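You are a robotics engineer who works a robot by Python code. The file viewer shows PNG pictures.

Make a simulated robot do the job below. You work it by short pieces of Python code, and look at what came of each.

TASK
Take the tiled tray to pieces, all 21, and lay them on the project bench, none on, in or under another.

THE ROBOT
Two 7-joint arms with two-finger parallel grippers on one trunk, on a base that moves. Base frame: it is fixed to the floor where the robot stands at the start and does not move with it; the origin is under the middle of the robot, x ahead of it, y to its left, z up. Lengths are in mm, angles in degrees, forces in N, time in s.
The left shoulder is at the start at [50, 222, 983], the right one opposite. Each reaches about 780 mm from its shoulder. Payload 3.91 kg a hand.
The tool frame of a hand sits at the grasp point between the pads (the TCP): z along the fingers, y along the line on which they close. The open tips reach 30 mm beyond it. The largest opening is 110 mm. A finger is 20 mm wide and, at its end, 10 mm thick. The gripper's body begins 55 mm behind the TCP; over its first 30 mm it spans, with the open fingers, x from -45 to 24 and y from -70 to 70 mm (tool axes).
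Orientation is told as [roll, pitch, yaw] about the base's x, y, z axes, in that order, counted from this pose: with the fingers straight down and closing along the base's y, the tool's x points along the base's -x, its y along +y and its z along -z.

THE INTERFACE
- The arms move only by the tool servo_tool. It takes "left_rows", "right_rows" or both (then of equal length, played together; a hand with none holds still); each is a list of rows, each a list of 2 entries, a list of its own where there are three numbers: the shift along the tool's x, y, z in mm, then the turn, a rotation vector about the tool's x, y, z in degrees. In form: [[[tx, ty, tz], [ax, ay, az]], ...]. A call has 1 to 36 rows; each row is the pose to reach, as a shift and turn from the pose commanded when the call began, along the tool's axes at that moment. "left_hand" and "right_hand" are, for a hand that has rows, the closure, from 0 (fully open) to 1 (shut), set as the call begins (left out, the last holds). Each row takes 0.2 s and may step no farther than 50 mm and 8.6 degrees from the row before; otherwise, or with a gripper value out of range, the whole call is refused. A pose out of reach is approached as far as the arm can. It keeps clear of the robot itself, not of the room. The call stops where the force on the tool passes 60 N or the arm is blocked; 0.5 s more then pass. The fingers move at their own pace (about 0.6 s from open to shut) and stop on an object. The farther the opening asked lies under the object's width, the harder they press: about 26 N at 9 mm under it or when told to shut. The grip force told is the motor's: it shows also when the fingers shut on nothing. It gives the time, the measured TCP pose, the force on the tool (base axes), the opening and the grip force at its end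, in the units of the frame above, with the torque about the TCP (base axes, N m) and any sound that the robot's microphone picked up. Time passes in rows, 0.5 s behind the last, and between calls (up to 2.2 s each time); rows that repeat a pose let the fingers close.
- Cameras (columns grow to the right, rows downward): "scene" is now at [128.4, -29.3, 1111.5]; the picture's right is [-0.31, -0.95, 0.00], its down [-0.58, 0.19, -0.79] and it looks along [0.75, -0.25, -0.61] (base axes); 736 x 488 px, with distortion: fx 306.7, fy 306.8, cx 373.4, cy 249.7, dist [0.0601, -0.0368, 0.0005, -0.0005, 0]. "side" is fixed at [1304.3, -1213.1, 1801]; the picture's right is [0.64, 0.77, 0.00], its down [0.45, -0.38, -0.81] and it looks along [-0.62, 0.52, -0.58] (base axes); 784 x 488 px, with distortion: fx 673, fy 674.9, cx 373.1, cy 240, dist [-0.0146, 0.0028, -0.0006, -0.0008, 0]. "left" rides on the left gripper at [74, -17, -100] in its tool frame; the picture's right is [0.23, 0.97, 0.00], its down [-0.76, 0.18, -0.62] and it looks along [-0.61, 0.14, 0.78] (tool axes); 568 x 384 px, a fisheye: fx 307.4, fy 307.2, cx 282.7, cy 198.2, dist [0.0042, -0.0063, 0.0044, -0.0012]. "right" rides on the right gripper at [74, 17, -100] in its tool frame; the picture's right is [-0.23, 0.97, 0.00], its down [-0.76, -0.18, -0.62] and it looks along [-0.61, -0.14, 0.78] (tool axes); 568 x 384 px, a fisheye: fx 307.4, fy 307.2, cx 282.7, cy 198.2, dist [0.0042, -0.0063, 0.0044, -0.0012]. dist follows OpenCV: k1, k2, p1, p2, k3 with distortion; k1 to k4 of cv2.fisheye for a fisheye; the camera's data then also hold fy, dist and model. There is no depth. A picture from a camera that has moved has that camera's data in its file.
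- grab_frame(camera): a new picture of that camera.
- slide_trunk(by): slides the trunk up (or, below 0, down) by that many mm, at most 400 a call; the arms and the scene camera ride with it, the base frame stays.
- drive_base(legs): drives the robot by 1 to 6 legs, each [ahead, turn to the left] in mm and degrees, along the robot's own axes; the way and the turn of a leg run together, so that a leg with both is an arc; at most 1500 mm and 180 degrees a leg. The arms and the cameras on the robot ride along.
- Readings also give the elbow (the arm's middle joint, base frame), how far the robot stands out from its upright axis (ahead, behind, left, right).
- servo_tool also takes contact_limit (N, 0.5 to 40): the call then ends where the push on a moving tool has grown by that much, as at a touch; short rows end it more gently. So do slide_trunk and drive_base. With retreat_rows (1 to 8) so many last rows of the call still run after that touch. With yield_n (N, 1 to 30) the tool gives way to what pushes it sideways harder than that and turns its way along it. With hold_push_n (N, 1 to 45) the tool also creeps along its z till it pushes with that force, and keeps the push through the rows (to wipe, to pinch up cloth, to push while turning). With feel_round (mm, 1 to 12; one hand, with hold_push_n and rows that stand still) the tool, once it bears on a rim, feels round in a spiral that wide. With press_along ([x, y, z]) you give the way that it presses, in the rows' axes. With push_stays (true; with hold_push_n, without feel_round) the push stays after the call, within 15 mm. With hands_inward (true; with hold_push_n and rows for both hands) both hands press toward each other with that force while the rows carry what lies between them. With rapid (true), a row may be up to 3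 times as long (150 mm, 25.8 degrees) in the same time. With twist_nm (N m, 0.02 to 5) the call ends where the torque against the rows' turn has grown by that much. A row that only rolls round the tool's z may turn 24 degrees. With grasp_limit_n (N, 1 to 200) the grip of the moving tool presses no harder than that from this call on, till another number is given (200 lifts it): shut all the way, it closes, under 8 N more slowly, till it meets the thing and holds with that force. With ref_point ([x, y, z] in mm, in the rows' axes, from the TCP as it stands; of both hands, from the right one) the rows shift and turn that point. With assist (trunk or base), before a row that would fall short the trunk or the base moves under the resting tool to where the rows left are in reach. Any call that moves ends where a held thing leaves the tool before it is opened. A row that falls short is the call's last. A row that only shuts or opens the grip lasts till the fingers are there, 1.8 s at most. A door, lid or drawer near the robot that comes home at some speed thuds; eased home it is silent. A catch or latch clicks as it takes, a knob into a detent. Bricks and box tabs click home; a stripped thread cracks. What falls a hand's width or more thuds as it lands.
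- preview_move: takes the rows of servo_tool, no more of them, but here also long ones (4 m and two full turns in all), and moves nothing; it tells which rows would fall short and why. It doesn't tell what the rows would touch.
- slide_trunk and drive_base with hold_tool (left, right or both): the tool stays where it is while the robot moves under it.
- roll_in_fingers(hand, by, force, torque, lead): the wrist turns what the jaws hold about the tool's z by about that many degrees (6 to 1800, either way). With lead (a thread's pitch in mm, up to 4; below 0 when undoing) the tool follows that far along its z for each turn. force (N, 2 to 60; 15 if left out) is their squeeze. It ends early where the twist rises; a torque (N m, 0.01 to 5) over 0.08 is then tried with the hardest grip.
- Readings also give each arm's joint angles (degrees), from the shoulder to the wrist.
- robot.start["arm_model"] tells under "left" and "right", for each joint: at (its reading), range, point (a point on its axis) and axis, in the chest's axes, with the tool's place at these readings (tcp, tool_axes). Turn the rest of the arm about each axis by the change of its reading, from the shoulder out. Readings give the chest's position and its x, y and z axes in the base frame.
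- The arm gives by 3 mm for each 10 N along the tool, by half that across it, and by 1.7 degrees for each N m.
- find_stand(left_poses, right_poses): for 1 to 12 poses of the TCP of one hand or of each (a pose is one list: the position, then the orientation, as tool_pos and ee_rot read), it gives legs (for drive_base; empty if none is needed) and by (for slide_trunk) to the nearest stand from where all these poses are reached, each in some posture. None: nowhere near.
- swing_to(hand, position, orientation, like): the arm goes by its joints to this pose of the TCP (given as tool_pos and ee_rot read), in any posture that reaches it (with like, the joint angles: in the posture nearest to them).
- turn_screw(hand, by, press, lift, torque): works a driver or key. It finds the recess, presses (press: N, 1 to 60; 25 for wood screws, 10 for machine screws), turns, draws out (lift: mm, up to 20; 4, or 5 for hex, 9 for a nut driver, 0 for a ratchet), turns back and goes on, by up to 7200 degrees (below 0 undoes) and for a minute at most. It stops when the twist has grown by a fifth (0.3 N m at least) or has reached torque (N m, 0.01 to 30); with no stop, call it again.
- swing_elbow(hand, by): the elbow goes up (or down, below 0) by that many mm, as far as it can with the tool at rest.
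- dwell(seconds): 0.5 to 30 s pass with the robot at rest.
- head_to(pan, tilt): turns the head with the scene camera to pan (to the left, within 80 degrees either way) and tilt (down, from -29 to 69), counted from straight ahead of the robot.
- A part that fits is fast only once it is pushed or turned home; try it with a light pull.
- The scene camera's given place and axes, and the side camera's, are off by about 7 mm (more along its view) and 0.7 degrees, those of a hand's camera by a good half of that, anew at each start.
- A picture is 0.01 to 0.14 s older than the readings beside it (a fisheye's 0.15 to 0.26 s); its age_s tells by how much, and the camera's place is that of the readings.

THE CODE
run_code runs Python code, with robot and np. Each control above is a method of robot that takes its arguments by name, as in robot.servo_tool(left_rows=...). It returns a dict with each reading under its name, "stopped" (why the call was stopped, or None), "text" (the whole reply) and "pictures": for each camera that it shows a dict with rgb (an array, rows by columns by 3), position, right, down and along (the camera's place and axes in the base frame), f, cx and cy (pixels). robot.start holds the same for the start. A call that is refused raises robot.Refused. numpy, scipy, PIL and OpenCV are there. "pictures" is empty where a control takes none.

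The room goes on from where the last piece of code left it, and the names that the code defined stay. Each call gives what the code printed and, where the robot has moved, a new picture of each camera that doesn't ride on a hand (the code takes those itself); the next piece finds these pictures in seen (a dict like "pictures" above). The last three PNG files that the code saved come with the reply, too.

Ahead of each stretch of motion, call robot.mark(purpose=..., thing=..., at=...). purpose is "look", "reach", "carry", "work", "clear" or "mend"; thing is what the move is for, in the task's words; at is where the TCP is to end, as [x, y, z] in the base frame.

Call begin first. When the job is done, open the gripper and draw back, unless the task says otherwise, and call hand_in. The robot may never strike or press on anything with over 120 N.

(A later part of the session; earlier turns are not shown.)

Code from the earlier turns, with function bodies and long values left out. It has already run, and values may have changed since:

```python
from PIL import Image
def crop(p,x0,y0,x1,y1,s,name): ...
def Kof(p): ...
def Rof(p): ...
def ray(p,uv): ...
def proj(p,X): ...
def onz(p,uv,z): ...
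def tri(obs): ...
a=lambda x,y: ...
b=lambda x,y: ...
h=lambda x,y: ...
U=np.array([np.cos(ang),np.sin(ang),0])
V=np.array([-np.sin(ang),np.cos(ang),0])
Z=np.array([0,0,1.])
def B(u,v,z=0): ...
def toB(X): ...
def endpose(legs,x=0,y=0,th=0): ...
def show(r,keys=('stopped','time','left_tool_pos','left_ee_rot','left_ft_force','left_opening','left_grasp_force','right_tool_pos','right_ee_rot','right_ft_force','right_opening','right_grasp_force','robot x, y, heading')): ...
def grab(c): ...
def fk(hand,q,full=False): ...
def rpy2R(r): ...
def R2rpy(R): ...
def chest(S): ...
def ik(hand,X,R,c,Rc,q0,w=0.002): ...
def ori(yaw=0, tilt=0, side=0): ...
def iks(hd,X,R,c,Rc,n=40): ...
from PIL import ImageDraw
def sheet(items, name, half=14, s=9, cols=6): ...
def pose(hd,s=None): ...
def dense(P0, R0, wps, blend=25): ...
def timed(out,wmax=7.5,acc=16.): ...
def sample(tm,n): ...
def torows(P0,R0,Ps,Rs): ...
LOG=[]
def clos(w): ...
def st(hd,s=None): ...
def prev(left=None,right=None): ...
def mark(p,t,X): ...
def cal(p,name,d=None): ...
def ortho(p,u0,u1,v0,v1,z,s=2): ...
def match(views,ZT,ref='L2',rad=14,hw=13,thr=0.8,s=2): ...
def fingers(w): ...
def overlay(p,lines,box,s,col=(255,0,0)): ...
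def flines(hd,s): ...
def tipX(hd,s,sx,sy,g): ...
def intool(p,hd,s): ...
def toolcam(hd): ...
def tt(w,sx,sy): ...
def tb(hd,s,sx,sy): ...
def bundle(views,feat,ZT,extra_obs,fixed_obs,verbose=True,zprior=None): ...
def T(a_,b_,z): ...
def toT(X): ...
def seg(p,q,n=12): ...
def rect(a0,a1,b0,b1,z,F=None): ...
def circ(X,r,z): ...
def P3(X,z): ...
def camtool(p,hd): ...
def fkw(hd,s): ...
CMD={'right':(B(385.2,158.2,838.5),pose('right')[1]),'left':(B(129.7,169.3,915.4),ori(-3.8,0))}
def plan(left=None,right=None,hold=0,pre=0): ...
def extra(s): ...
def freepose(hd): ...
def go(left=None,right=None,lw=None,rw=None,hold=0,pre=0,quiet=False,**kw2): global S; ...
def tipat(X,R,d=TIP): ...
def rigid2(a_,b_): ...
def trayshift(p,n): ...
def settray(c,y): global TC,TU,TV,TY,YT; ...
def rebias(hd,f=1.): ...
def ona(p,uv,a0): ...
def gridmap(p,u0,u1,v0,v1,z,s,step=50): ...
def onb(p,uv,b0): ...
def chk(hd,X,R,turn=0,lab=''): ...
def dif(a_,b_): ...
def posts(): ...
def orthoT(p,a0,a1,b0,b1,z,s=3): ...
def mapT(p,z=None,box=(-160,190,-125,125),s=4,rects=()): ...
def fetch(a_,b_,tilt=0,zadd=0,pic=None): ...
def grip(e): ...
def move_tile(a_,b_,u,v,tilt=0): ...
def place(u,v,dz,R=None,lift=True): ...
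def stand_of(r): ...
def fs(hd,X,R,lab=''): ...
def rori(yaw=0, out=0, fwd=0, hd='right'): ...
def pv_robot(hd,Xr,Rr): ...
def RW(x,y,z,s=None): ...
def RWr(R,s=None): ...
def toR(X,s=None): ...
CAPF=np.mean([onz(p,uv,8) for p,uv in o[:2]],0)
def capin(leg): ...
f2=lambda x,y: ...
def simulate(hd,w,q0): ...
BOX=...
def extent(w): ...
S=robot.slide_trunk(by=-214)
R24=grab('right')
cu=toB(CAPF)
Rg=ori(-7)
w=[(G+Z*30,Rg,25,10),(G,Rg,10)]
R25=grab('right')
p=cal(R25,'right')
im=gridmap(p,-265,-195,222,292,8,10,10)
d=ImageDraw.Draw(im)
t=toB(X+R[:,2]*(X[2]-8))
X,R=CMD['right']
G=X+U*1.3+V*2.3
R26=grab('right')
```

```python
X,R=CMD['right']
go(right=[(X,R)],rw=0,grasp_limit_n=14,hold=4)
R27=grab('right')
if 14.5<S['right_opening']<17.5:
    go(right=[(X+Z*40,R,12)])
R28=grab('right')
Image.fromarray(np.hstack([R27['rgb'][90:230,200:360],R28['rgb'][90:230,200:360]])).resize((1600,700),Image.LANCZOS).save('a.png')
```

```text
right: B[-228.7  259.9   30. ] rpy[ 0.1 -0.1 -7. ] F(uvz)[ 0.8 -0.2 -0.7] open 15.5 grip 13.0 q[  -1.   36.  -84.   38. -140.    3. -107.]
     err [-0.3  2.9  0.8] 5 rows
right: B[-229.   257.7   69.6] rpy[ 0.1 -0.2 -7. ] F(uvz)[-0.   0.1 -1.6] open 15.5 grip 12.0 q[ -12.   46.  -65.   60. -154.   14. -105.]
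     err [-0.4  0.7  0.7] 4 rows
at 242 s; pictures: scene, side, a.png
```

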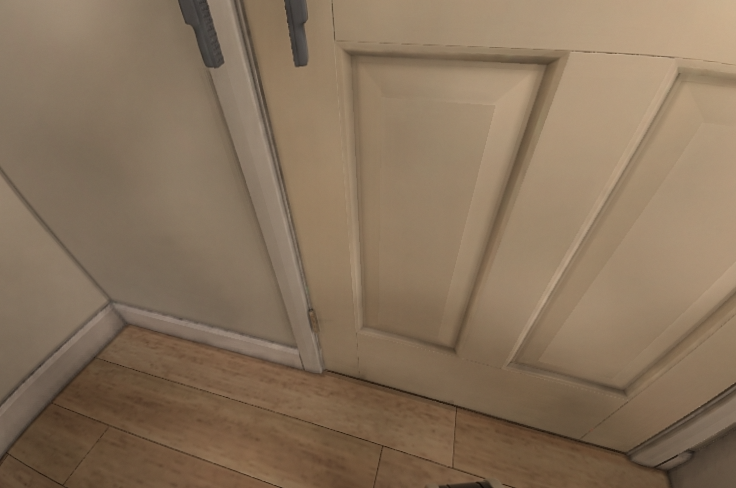

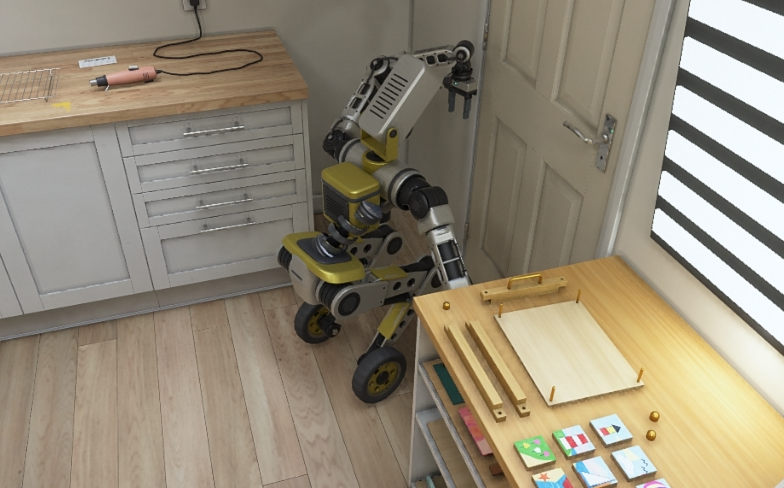

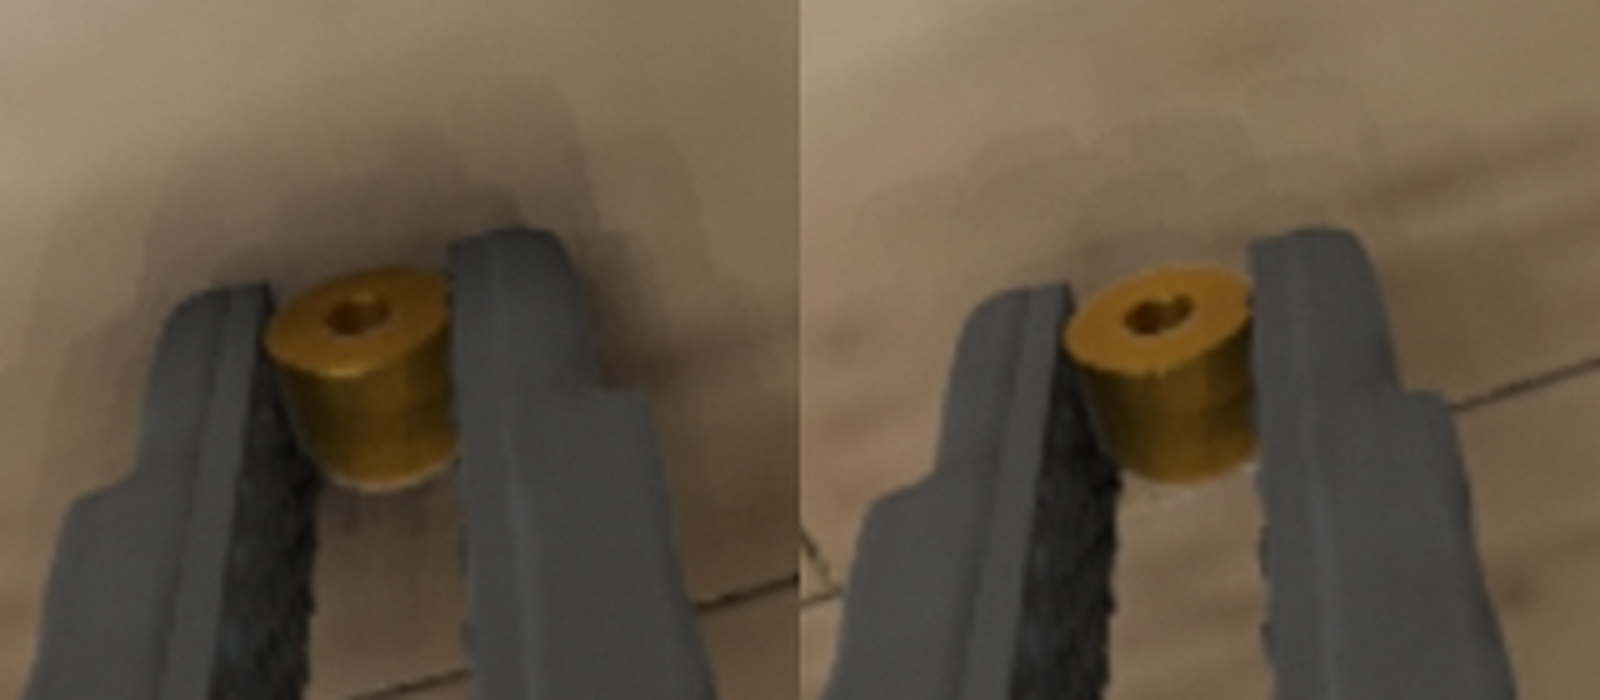

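```python
cN,RcN=chest(S); qR=np.array(S['right_joint angles']); X0,R0_=CMD['right']
def sim2(dz,w,n=16):
    c=cN+Z*dz; Ps,Rs=sample(timed(dense(X0+Z*dz,R0_,w)),n); q=qR.copy()
    for X,R in zip(Ps,Rs):
        q,e,er=ik('right',X,R.as_matrix(),c,RcN,q,w=0.05); pts=fk('right',q,True)[2]; hp=toB(X+R.apply(BOX))
        print(toB(X).round(),'el',toB(c+RcN@pts[3]).round(),q.round(),round(e,1),'hand max u',hp[:,0].max().round())
for dz in (260,380):
    print(dz); sim2(dz,[(B(-150,225,640),ori(-30),None,60),(B(-100,150,860),ori(-60),None,40),(B(70,120,850),ori(-90),None,25),(B(75,120,792),ori(-90))])
```

```text
260
[-223.  255.  350.] el [-165.  224.  822.] [ -16.   50.  -61.   67. -157.   16. -102.] 0.0 hand max u -154.0
[-212.  250.  395.] el [-134.  221.  862.] [ -25.   58.  -54.   81. -161.   20.  -94.] 0.0 hand max u -142.0
[-199.  245.  447.] el [-109.  218.  910.] [ -40.   66.  -41.   94. -163.   23.  -87.] 0.0 hand max u -128.0
[-186.  240.  498.] el [-94. 212. 960.] [ -65.   71.  -17.  104. -163.   23.  -84.] 0.1 hand max u -115.0
[-173.  234.  549.] el [-102.  281.  993.] [ -65.   87.  -24.  109. -163.   21.  -65.] 26.6 hand max u -102.0
[-160.  229.  601.] el [ -91.  209. 1071.] [  52.  112. -138.  121. -163.   18.  -75.] 0.4 hand max u -89.0
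[-148.  219.  651.] el [-106.  196. 1126.] [  37.  121. -126.  127. -157.   13.  -77.] 0.0 hand max u -78.0
[-136.  204.  701.] el [-133.  193. 1180.] [  26.  131. -120.  131. -154.    5.  -76.] 0.0 hand max u -68.0
[-125.  187.  750.] el [-168.  200. 1226.] [  16.  140. -118.  133. -153.   -5.  -73.] 0.0 hand max u -60.0
[-114.  171.  800.] el [-206.  231. 1256.] [   4.  146. -118.  132. -142.  -19.  -78.] 0.1 hand max u -51.0
[-97. 153. 846.] el [-228.  288. 1256.] [ -11.  146. -122.  128. -132.  -38.  -81.] 0.0 hand max u -35.0
[-50. 141. 857.] el [-206.  295. 1236.] [ -12.  140. -126.  117. -132.  -46.  -70.] 0.0 hand max u 8.0
[  2. 132. 854.] el [-175.  293. 1207.] [ -10.  132. -129.  104. -131.  -53.  -58.] 0.0 hand max u 55.0
[ 54. 123. 850.] el [-145.  285. 1172.] [  -6.  123. -135.   89. -129.  -60.  -45.] 0.0 hand max u 102.0
[ 73. 120. 813.] el [-126.  278. 1140.] [  -2.  116. -138.   83. -126.  -59.  -42.] 0.0 hand max u 120.0
[ 75. 120. 792.] el [-119.  276. 1128.] [  -0.  114. -139.   82. -124.  -57.  -43.] 0.0 hand max u 122.0
380
[-222.  254.  465.] el [-169.  224.  938.] [ -15.   49.  -62.   65. -156.   15. -102.] 0.0 hand max u -153.0
[-208.  249.  499.] el [-143.  218.  968.] [ -23.   56.  -55.   75. -159.   18.  -96.] 0.0 hand max u -138.0
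[-191.  242.  541.] el [-118.  216. 1009.] [ -34.   63.  -47.   86. -162.   19.  -87.] 0.0 hand max u -120.0
[-173.  235.  583.] el [-101.  210. 1051.] [ -51.   68.  -31.   95. -163.   19.  -81.] 0.1 hand max u -103.0
[-157.  226.  625.] el [ -94.  227. 1088.] [ -65.   75.  -21.  100. -163.   17.  -72.] 10.4 hand max u -87.0
[-144.  215.  668.] el [-100.  275. 1111.] [ -65.   85.  -27.  103. -163.   15.  -56.] 34.3 hand max u -75.0
[-134.  201.  711.] el [ -91.  190. 1190.] [  57.  115. -146.  116. -163.   13.  -67.] 4.5 hand max u -66.0
[-124.  186.  754.] el [-102.  170. 1231.] [  47.  123. -139.  120. -161.    9.  -67.] 0.0 hand max u -59.0
[-114.  172.  796.] el [-120.  166. 1275.] [  37.  129. -133.  124. -159.    3.  -65.] 0.0 hand max u -51.0
[-103.  157.  838.] el [-143.  171. 1314.] [  28.  136. -129.  125. -157.   -5.  -62.] 0.0 hand max u -41.0
[-68. 144. 858.] el [-148.  185. 1322.] [  23.  136. -129.  119. -154.  -14.  -56.] 0.0 hand max u -8.0
[-23. 136. 855.] el [-135.  198. 1304.] [  22.  131. -132.  107. -151.  -23.  -49.] 0.0 hand max u 33.0
[ 23. 128. 853.] el [-122.  209. 1279.] [  24.  125. -137.   95. -148.  -32.  -41.] 0.0 hand max u 74.0
[ 66. 121. 843.] el [-106.  215. 1245.] [  29.  118. -145.   82. -145.  -39.  -33.] 0.0 hand max u 113.0
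[ 74. 120. 808.] el [-102.  185. 1236.] [  41.  120. -146.   81. -163.  -32.  -19.] 13.6 hand max u 121.0
[ 75. 120. 792.] el [-101.  189. 1230.] [  42.  119. -146.   81. -163.  -30.  -18.] 22.4 hand max u 122.0
at 242 s; pictures: none, as the robot has not moved
```

```python
GP=B(80,122,791)
mark('mend','fallen corner cap of the tiled tray',GP)
S=robot.slide_trunk(by=240); LOG.append(S); extra(S); st('right')
assert S['right_opening']>14.5
S=robot.drive_base(legs=[[-100,0],[0,-62]]); LOG.append(S); extra(S); st('right'); st('left')
print(toB(list(S['robot x, y, heading'][:2])+[0]),S['robot x, y, heading'][2]+23.2,'target in robot frame',toR(GP),'hand',toR(pose('right')[0]),S['chest position'])
CMD['right']=pose('right'); CMD['left']=pose('left')
R29=grab('right')
Image.fromarray(np.hstack([R28['rgb'][90:230,200:360],R29['rgb'][90:230,200:360]])).resize((1600,700),Image.LANCZOS).save('a.png')
```

```text
right: B[-229.2  257.4  309.3] rpy[ 0.1 -0.1 -7. ] F(uvz)[-0.6 -0.2 -1.3] open 15.5 grip 13.0 q[ -12.   46.  -65.   59. -154.   14. -106.]
right: B[-214.  -244.5  310.3] rpy[  0.1  -0.1 -69.8] F(uvz)[-0.3  0.4 -0.1] open 15.5 grip 13.0 q[ -12.   46.  -65.   59. -154.   14. -105.]
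left: B[-296.3  351.1 1089.2] rpy[ -0.1   0.  -42.4] F(uvz)[-0.3 -0.   0.2] open 60.4 grip 0.0 q[ 130.   16.  -97.   70.  -55.  107. -124.]
[-540.2  -22.4    0. ] 48.0 target in robot frame [ 522.3 -364.2  791. ] hand [  53.2 -391.   310.3] [-77.8, -163.5, 1000.2]
at 250 s; pictures: scene, side, a.png
```

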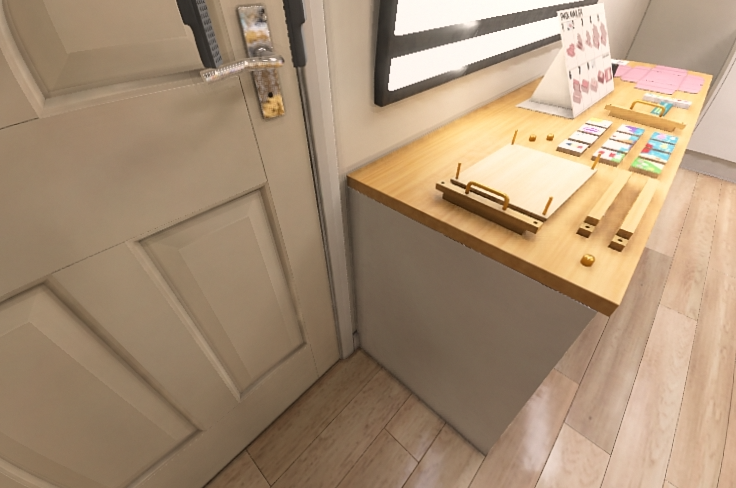

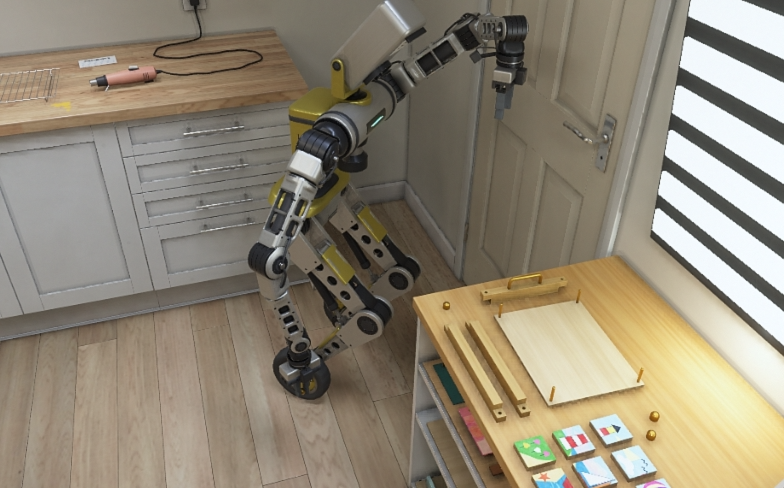

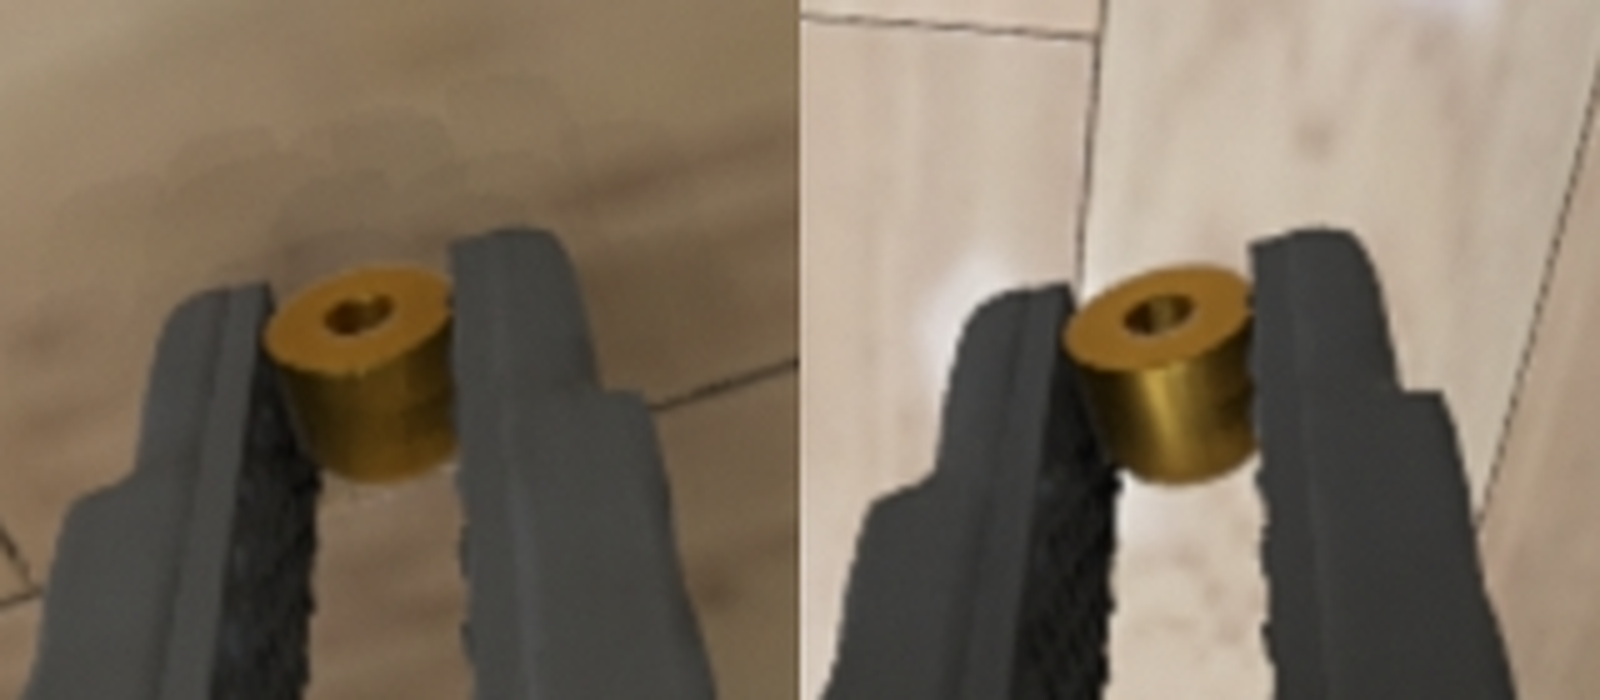

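```python
GP=B(58,116,789.3); RPc=ori(-90)
wu=[(RW(170,-405,410),RWr(rori(-28)),36,80),(RW(240,-375,660),RWr(rori(-35)),36,80),(RW(295,-335,885),RWr(rori(-45)),36,45),(GP+Z*80-U*5,RPc,36,30),(GP+Z*12,RPc,16)]
prev(right=wu)
Ps,Rs=sample(timed(dense(*CMD['right'],wu)),24)
for X,R in zip(Ps,Rs):
    pts=toB(X+R.apply(BOX)); dd=np.stack([np.maximum(-6-pts[:,0],0),np.maximum(8-pts[:,1],0),np.maximum(pts[:,2]-765,0)],1)
    print(toB(X).round(),'gap to bench',np.linalg.norm(dd,axis=1).min().round())
```

```text
28 rows: every row is in reach
[-203. -235.  323.] gap to bench 252.0
[-181. -216.  347.] gap to bench 223.0
[-158. -195.  375.] gap to bench 192.0
[-138. -176.  407.] gap to bench 164.0
[-125. -160.  443.] gap to bench 143.0
[-118. -146.  482.] gap to bench 129.0
[-114. -135.  522.] gap to bench 117.0
[-111. -123.  562.] gap to bench 106.0
[-107. -112.  602.] gap to bench 98.0
[-103. -100.  641.] gap to bench 95.0
[-101.  -88.  681.] gap to bench 86.0
[-99. -76. 721.] gap to bench 76.0
[-98. -64. 761.] gap to bench 84.0
[-96. -52. 801.] gap to bench 88.0
[-95. -40. 841.] gap to bench 98.0
[-84. -21. 875.] gap to bench 111.0
[-57.   9. 881.] gap to bench 100.0
[-27.  38. 878.] gap to bench 89.0
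[  3.  67. 875.] gap to bench 85.0
[ 33.  96. 871.] gap to bench 81.0
[ 52. 114. 855.] gap to bench 65.0
[ 56. 116. 835.] gap to bench 45.0
[ 57. 116. 817.] gap to bench 27.0
[ 58. 116. 801.] gap to bench 11.0
at 250 s; pictures: scene, side
```

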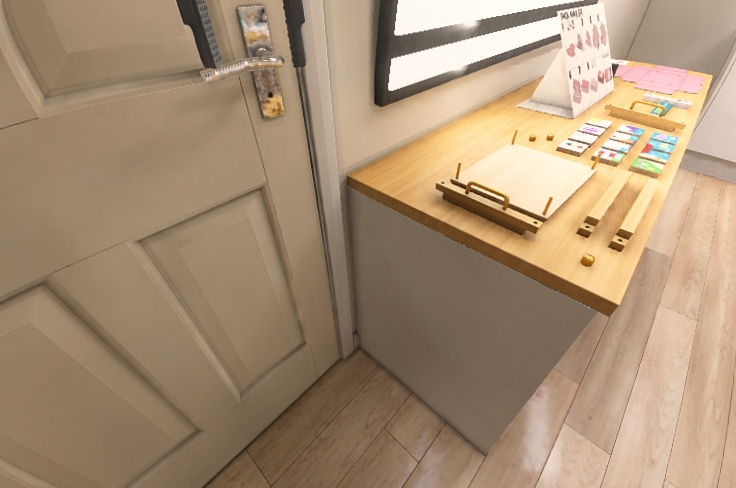

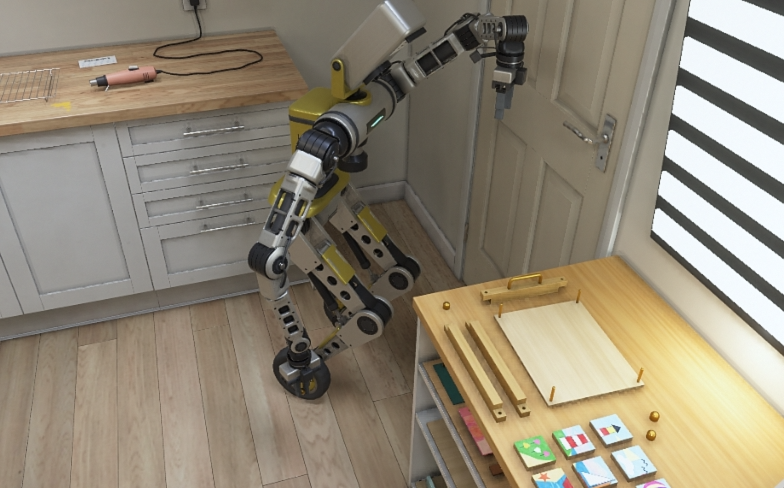

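```python
wu[-1]=(GP+Z*18,RPc,16)
mark('mend','fallen corner cap of the tiled tray',GP)
go(right=wu)
R30=grab('right'); crop(R30,0,0,568,384,2,'a.png')
```

```text
right: B[ 58.  119.4 805.4] rpy[ -0.1   0.1 -89.6] F(uvz)[ 0.1 -0.5 -0.4] open 15.5 grip 13.0 q[  75.   53.  -67.   80. -101.   99. -108.]
     err [-0.1  3.5 -1.8] 28 rows
at 256 s; pictures: scene, side, a.png
```

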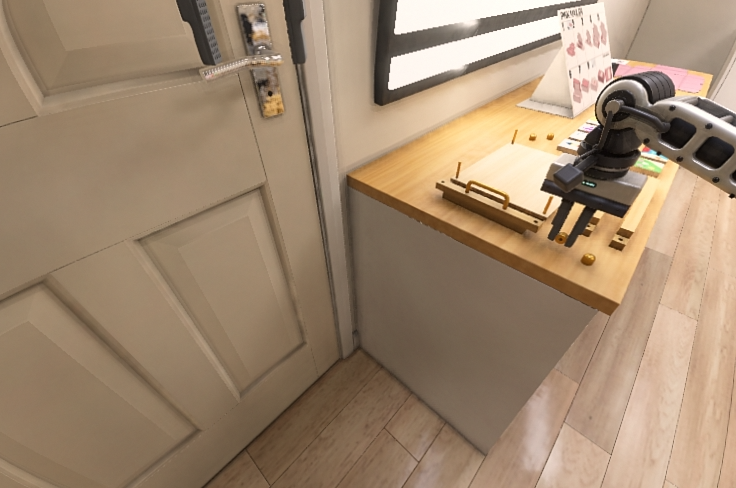

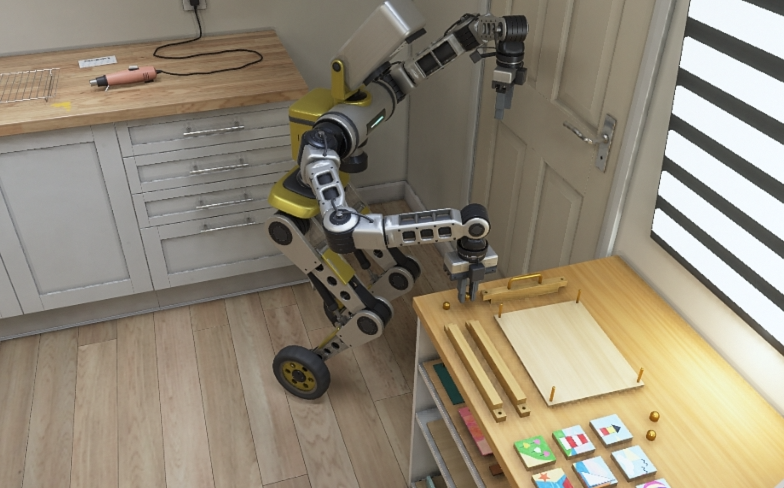

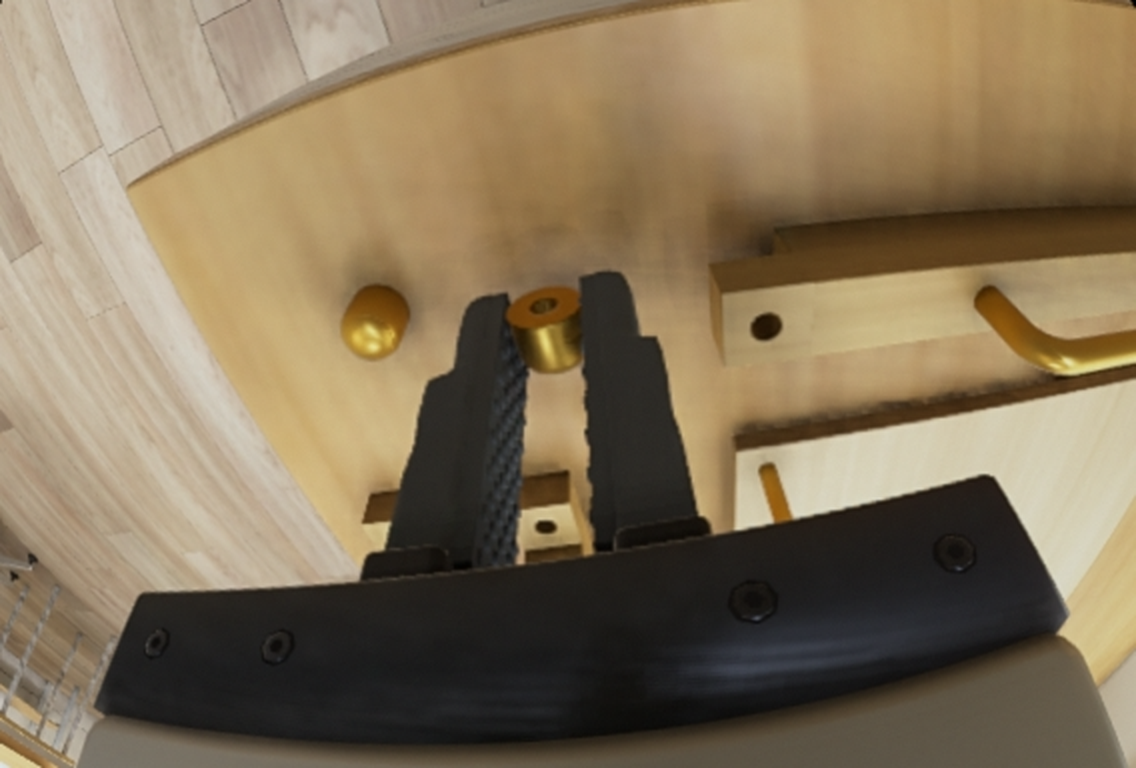

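```python
X,R=CMD['right']
go(right=[(X-V*3-Z*9,R,5,2),(X-V*3-Z*22,R,3)],contact_limit=2.5)
assert 787<pose('right')[0][2]<792
X,R=CMD['right']
mark('clear','corner cap of the tiled tray',X+Z*120)
go(right=[(X,R)],rw=25,hold=4)
R31=grab('right')
crop(R31,140,40,440,260,4,'a.png')
```

```text
!! stopped in row 7 (right hand): the force on the tool changed by as much as was asked; the commanded pose now lies on the row's line, as far along as the tool got {'stopped in row 7 (right hand)': "the force on the tool changed by as much as was asked; the commanded pose now lies on the row's line, as far along as the tool got"}
  (aim reset)
right: B[ 55.9 115.5 790.1] rpy[ -0.1   0.1 -89.6] F(uvz)[ 0.3 -0.4  0.2] open 15.5 grip 12.7 q[  73.   54.  -68.   80. -101.   97. -108.]
     err [-2.1  2.5  4.7] 7 rows
right: B[ 55.8 115.4 790.1] rpy[ -0.1   0.1 -89.6] F(uvz)[ 0.3 -0.4 -0.7] open 25.4 grip 0.0 q[  73.   54.  -68.   80. -101.   97. -108.]
     err [-0.1 -0.   0.3] 5 rows
at 259 s; pictures: scene, side, a.png
```

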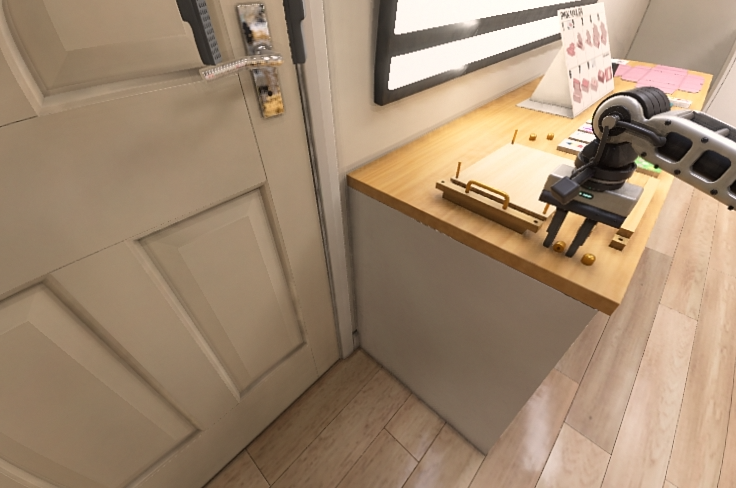

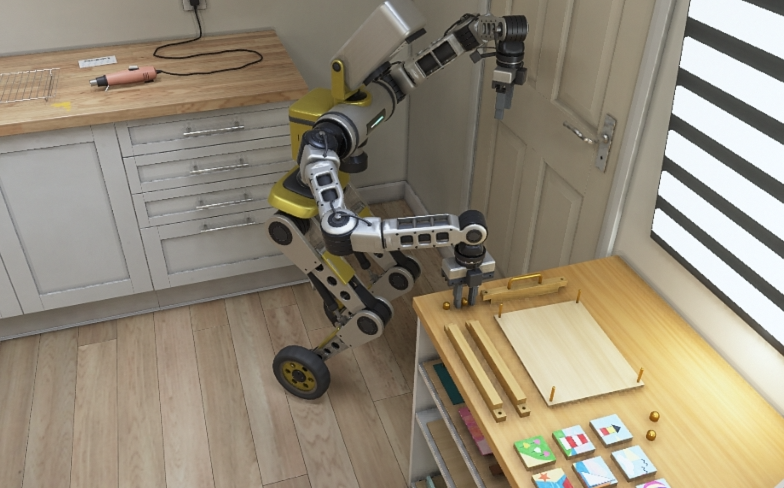

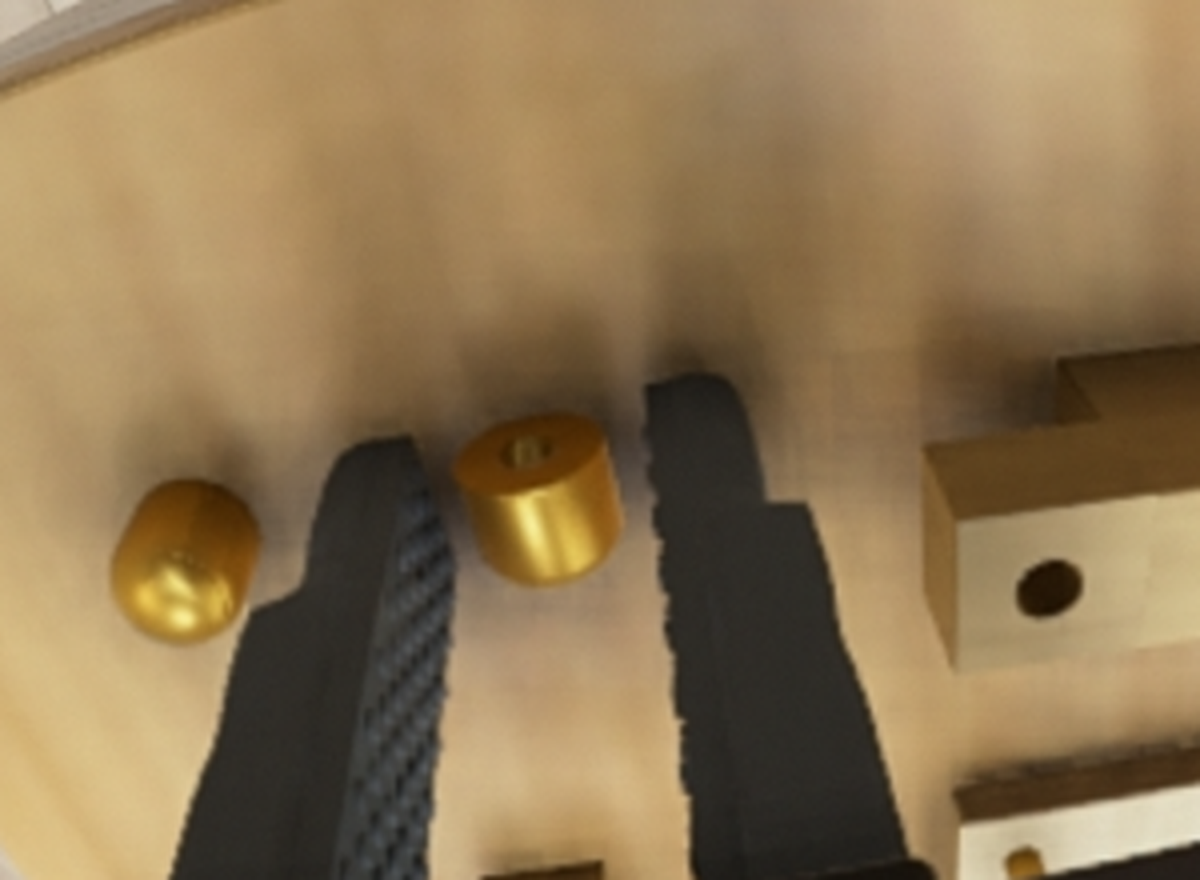

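```python
X,R=CMD['right']; GE=B(-70,-10,965)
mark('clear','corner cap of the tiled tray',GE)
go(right=[(X+Z*18,R,12,0),(X+Z*60,R,30)],rw=32)
w=[(X+Z*110-U*15-V*15,R,None,40),(GE,ori(-85))]
prev(right=w)
go(right=w,rw=110)
sdA=grab('side'); RA=grab('right')
S=robot.dwell(seconds=3); extra(S)
sdB=grab('side'); RB=grab('right'); scB=grab('scene')
crop(sdB,400,250,740,488,4.5,'a.png'); crop(scB,420,0,736,330,4,'b.png')
Image.fromarray(np.hstack([RA['rgb'],RB['rgb']])).resize((1704,576),Image.LANCZOS).save('c.png')
```

```text
right: B[ 55.3 113.7 850.8] rpy[ -0.1   0.1 -89.6] F(uvz)[ 0.1 -0.1 -0.4] open 32.4 grip 0.0 q[  79.   53.  -66.   81.  -99.  105. -108.]
     err [-0.6 -1.9  0.9] 4 rows
8 rows: every row is in reach
right: B[-69.  -11.1 963.3] rpy[  0.1  -0.4 -85.4] F(uvz)[0.4 0.6 0.9] open 109.7 grip 0.1 q[103.  78. -72. 118. -72. 115. -92.]
     err [ 0.9 -1.2 -2. ] 8 rows
at 265 s; pictures: scene, side, a.png, b.png, c.png
```

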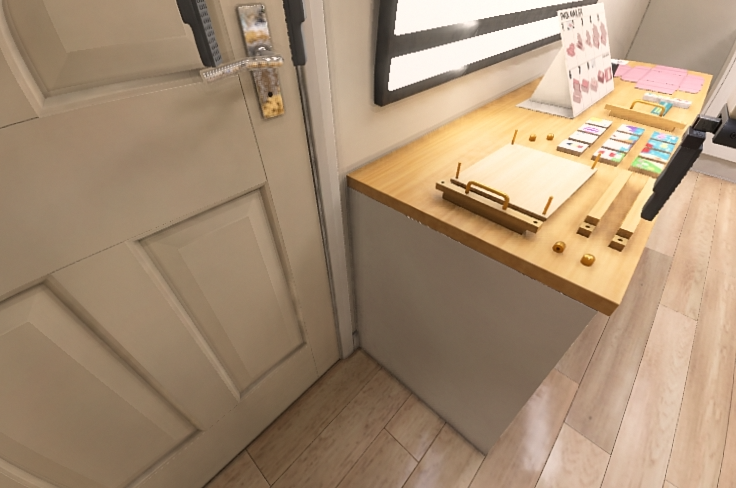

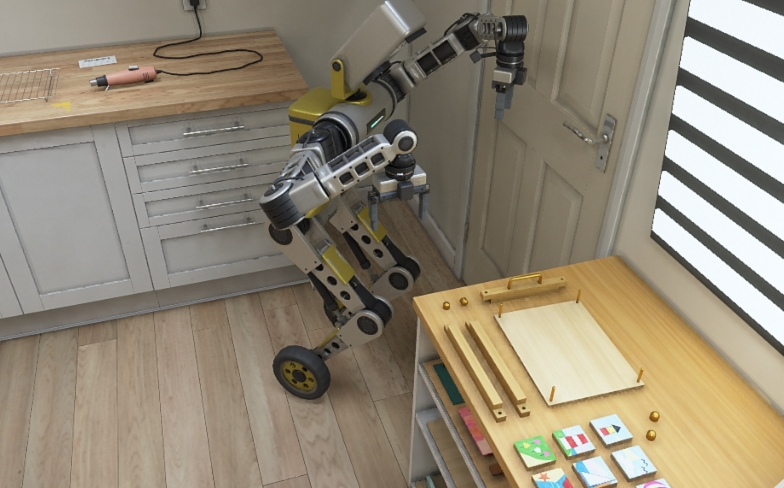

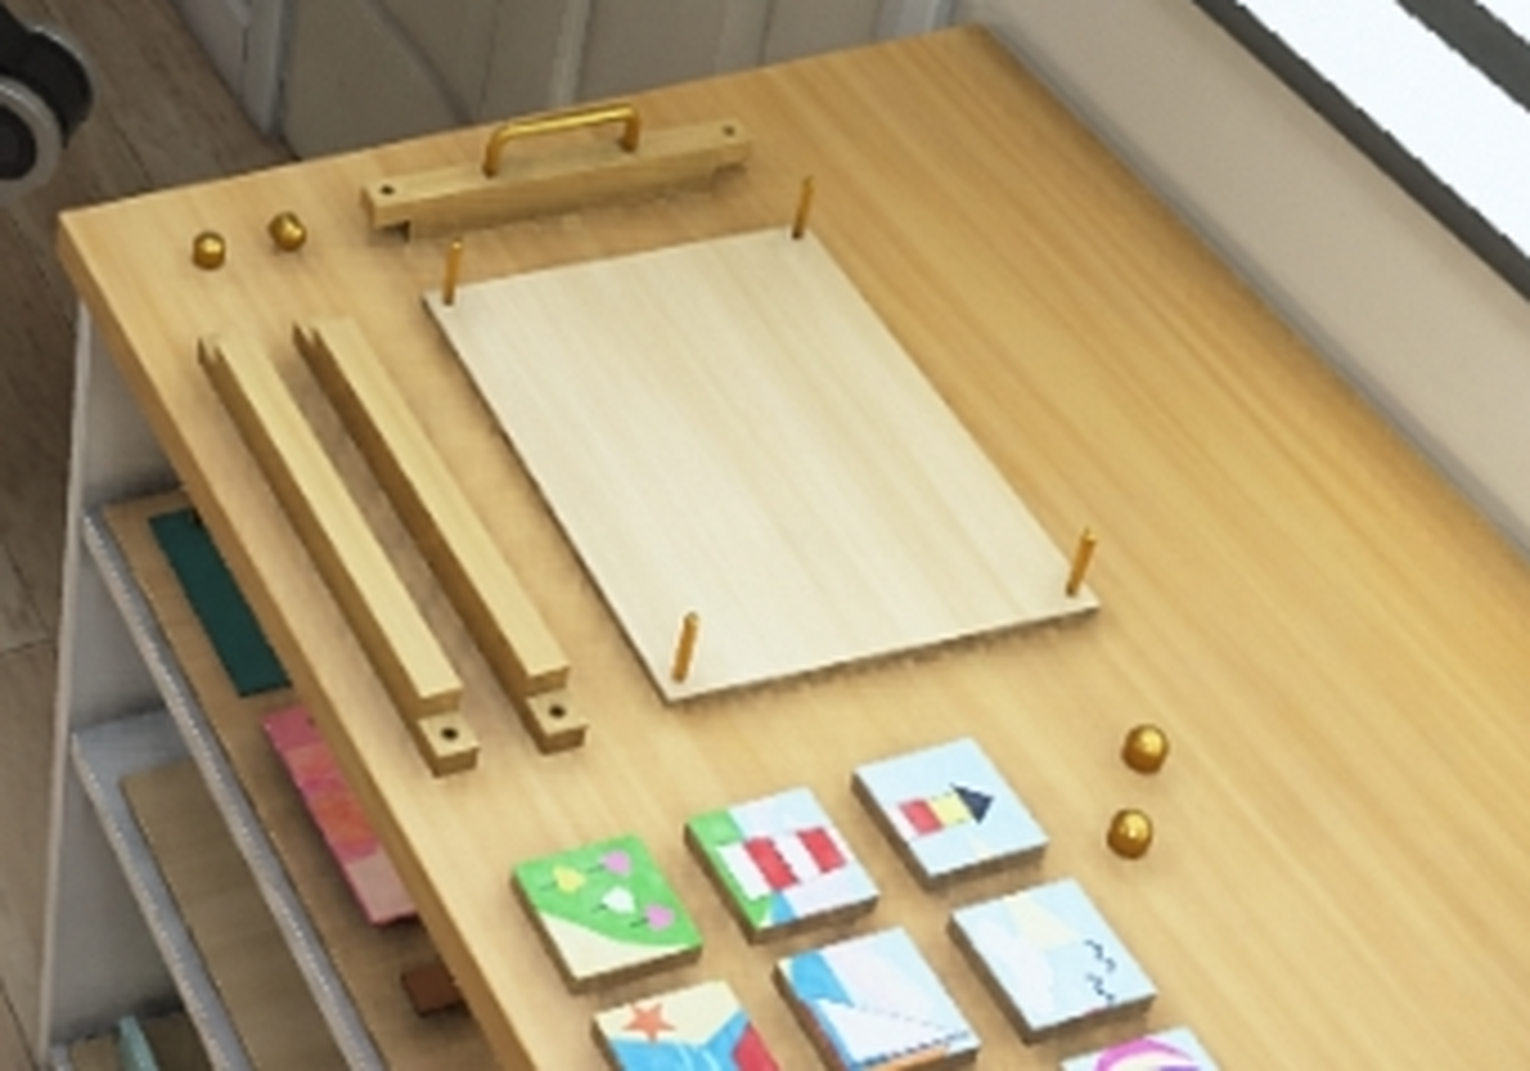

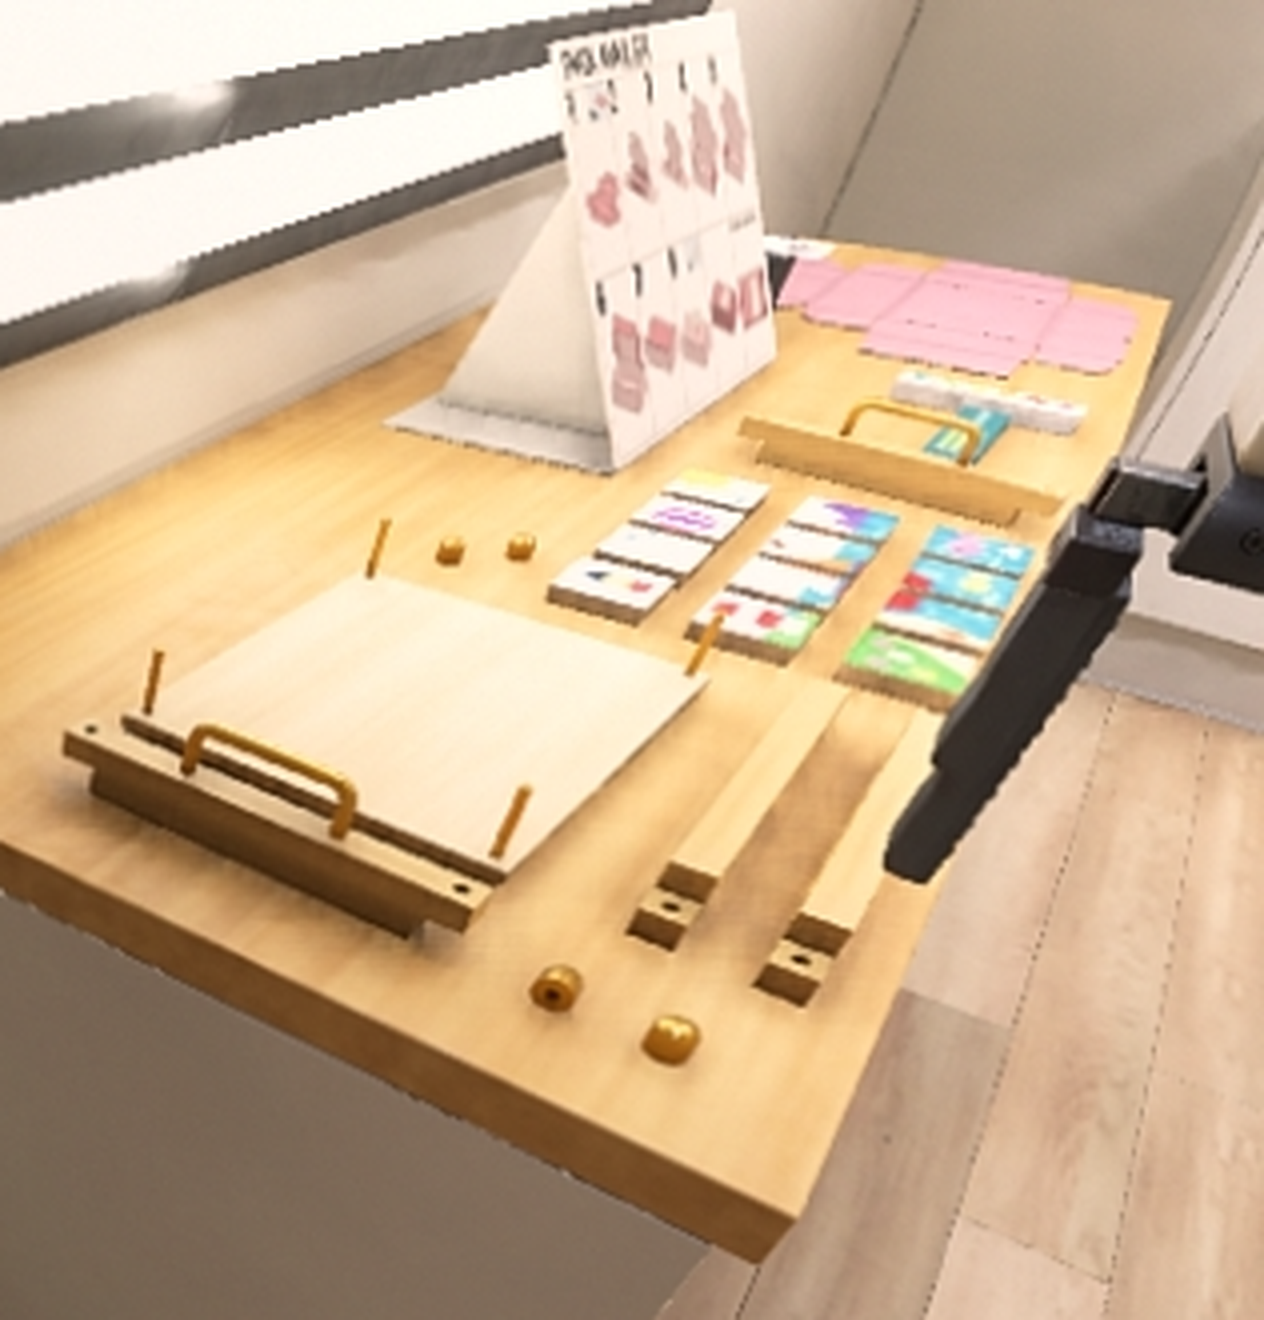

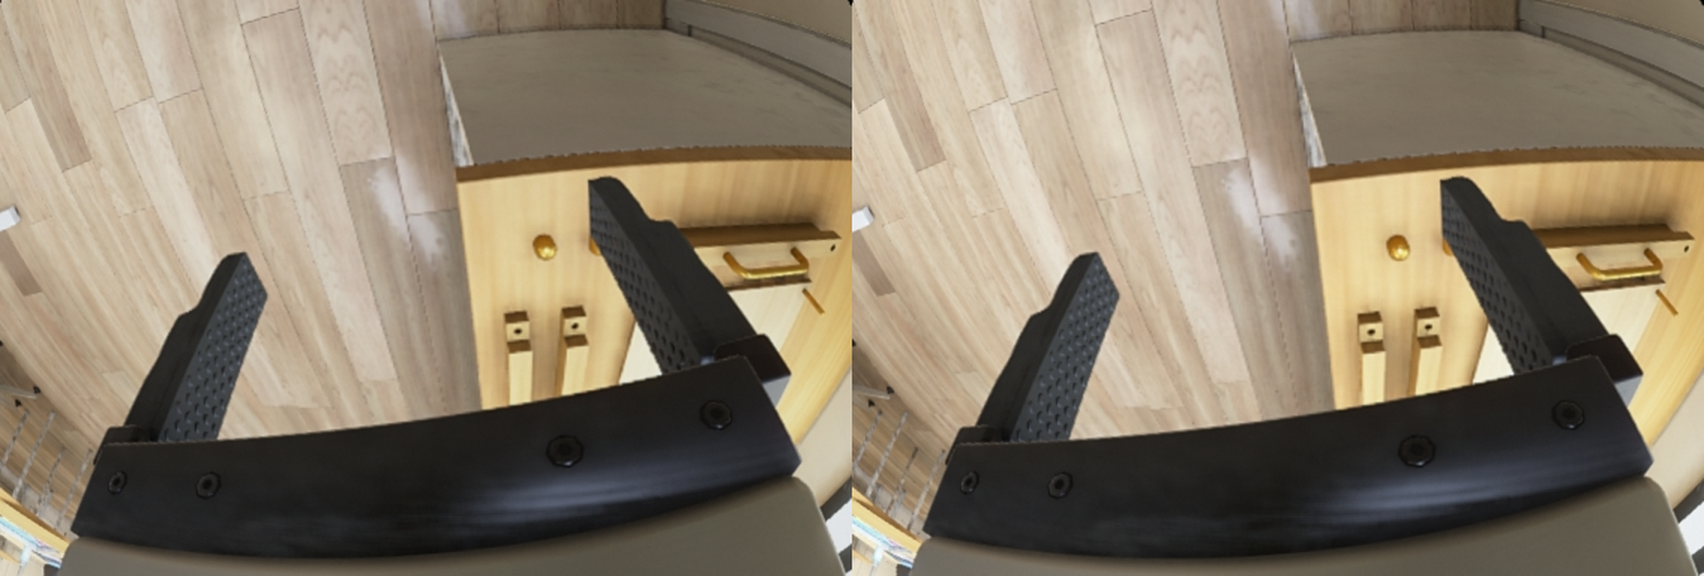

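Request:
hand_in()

```text
Handed in.
```

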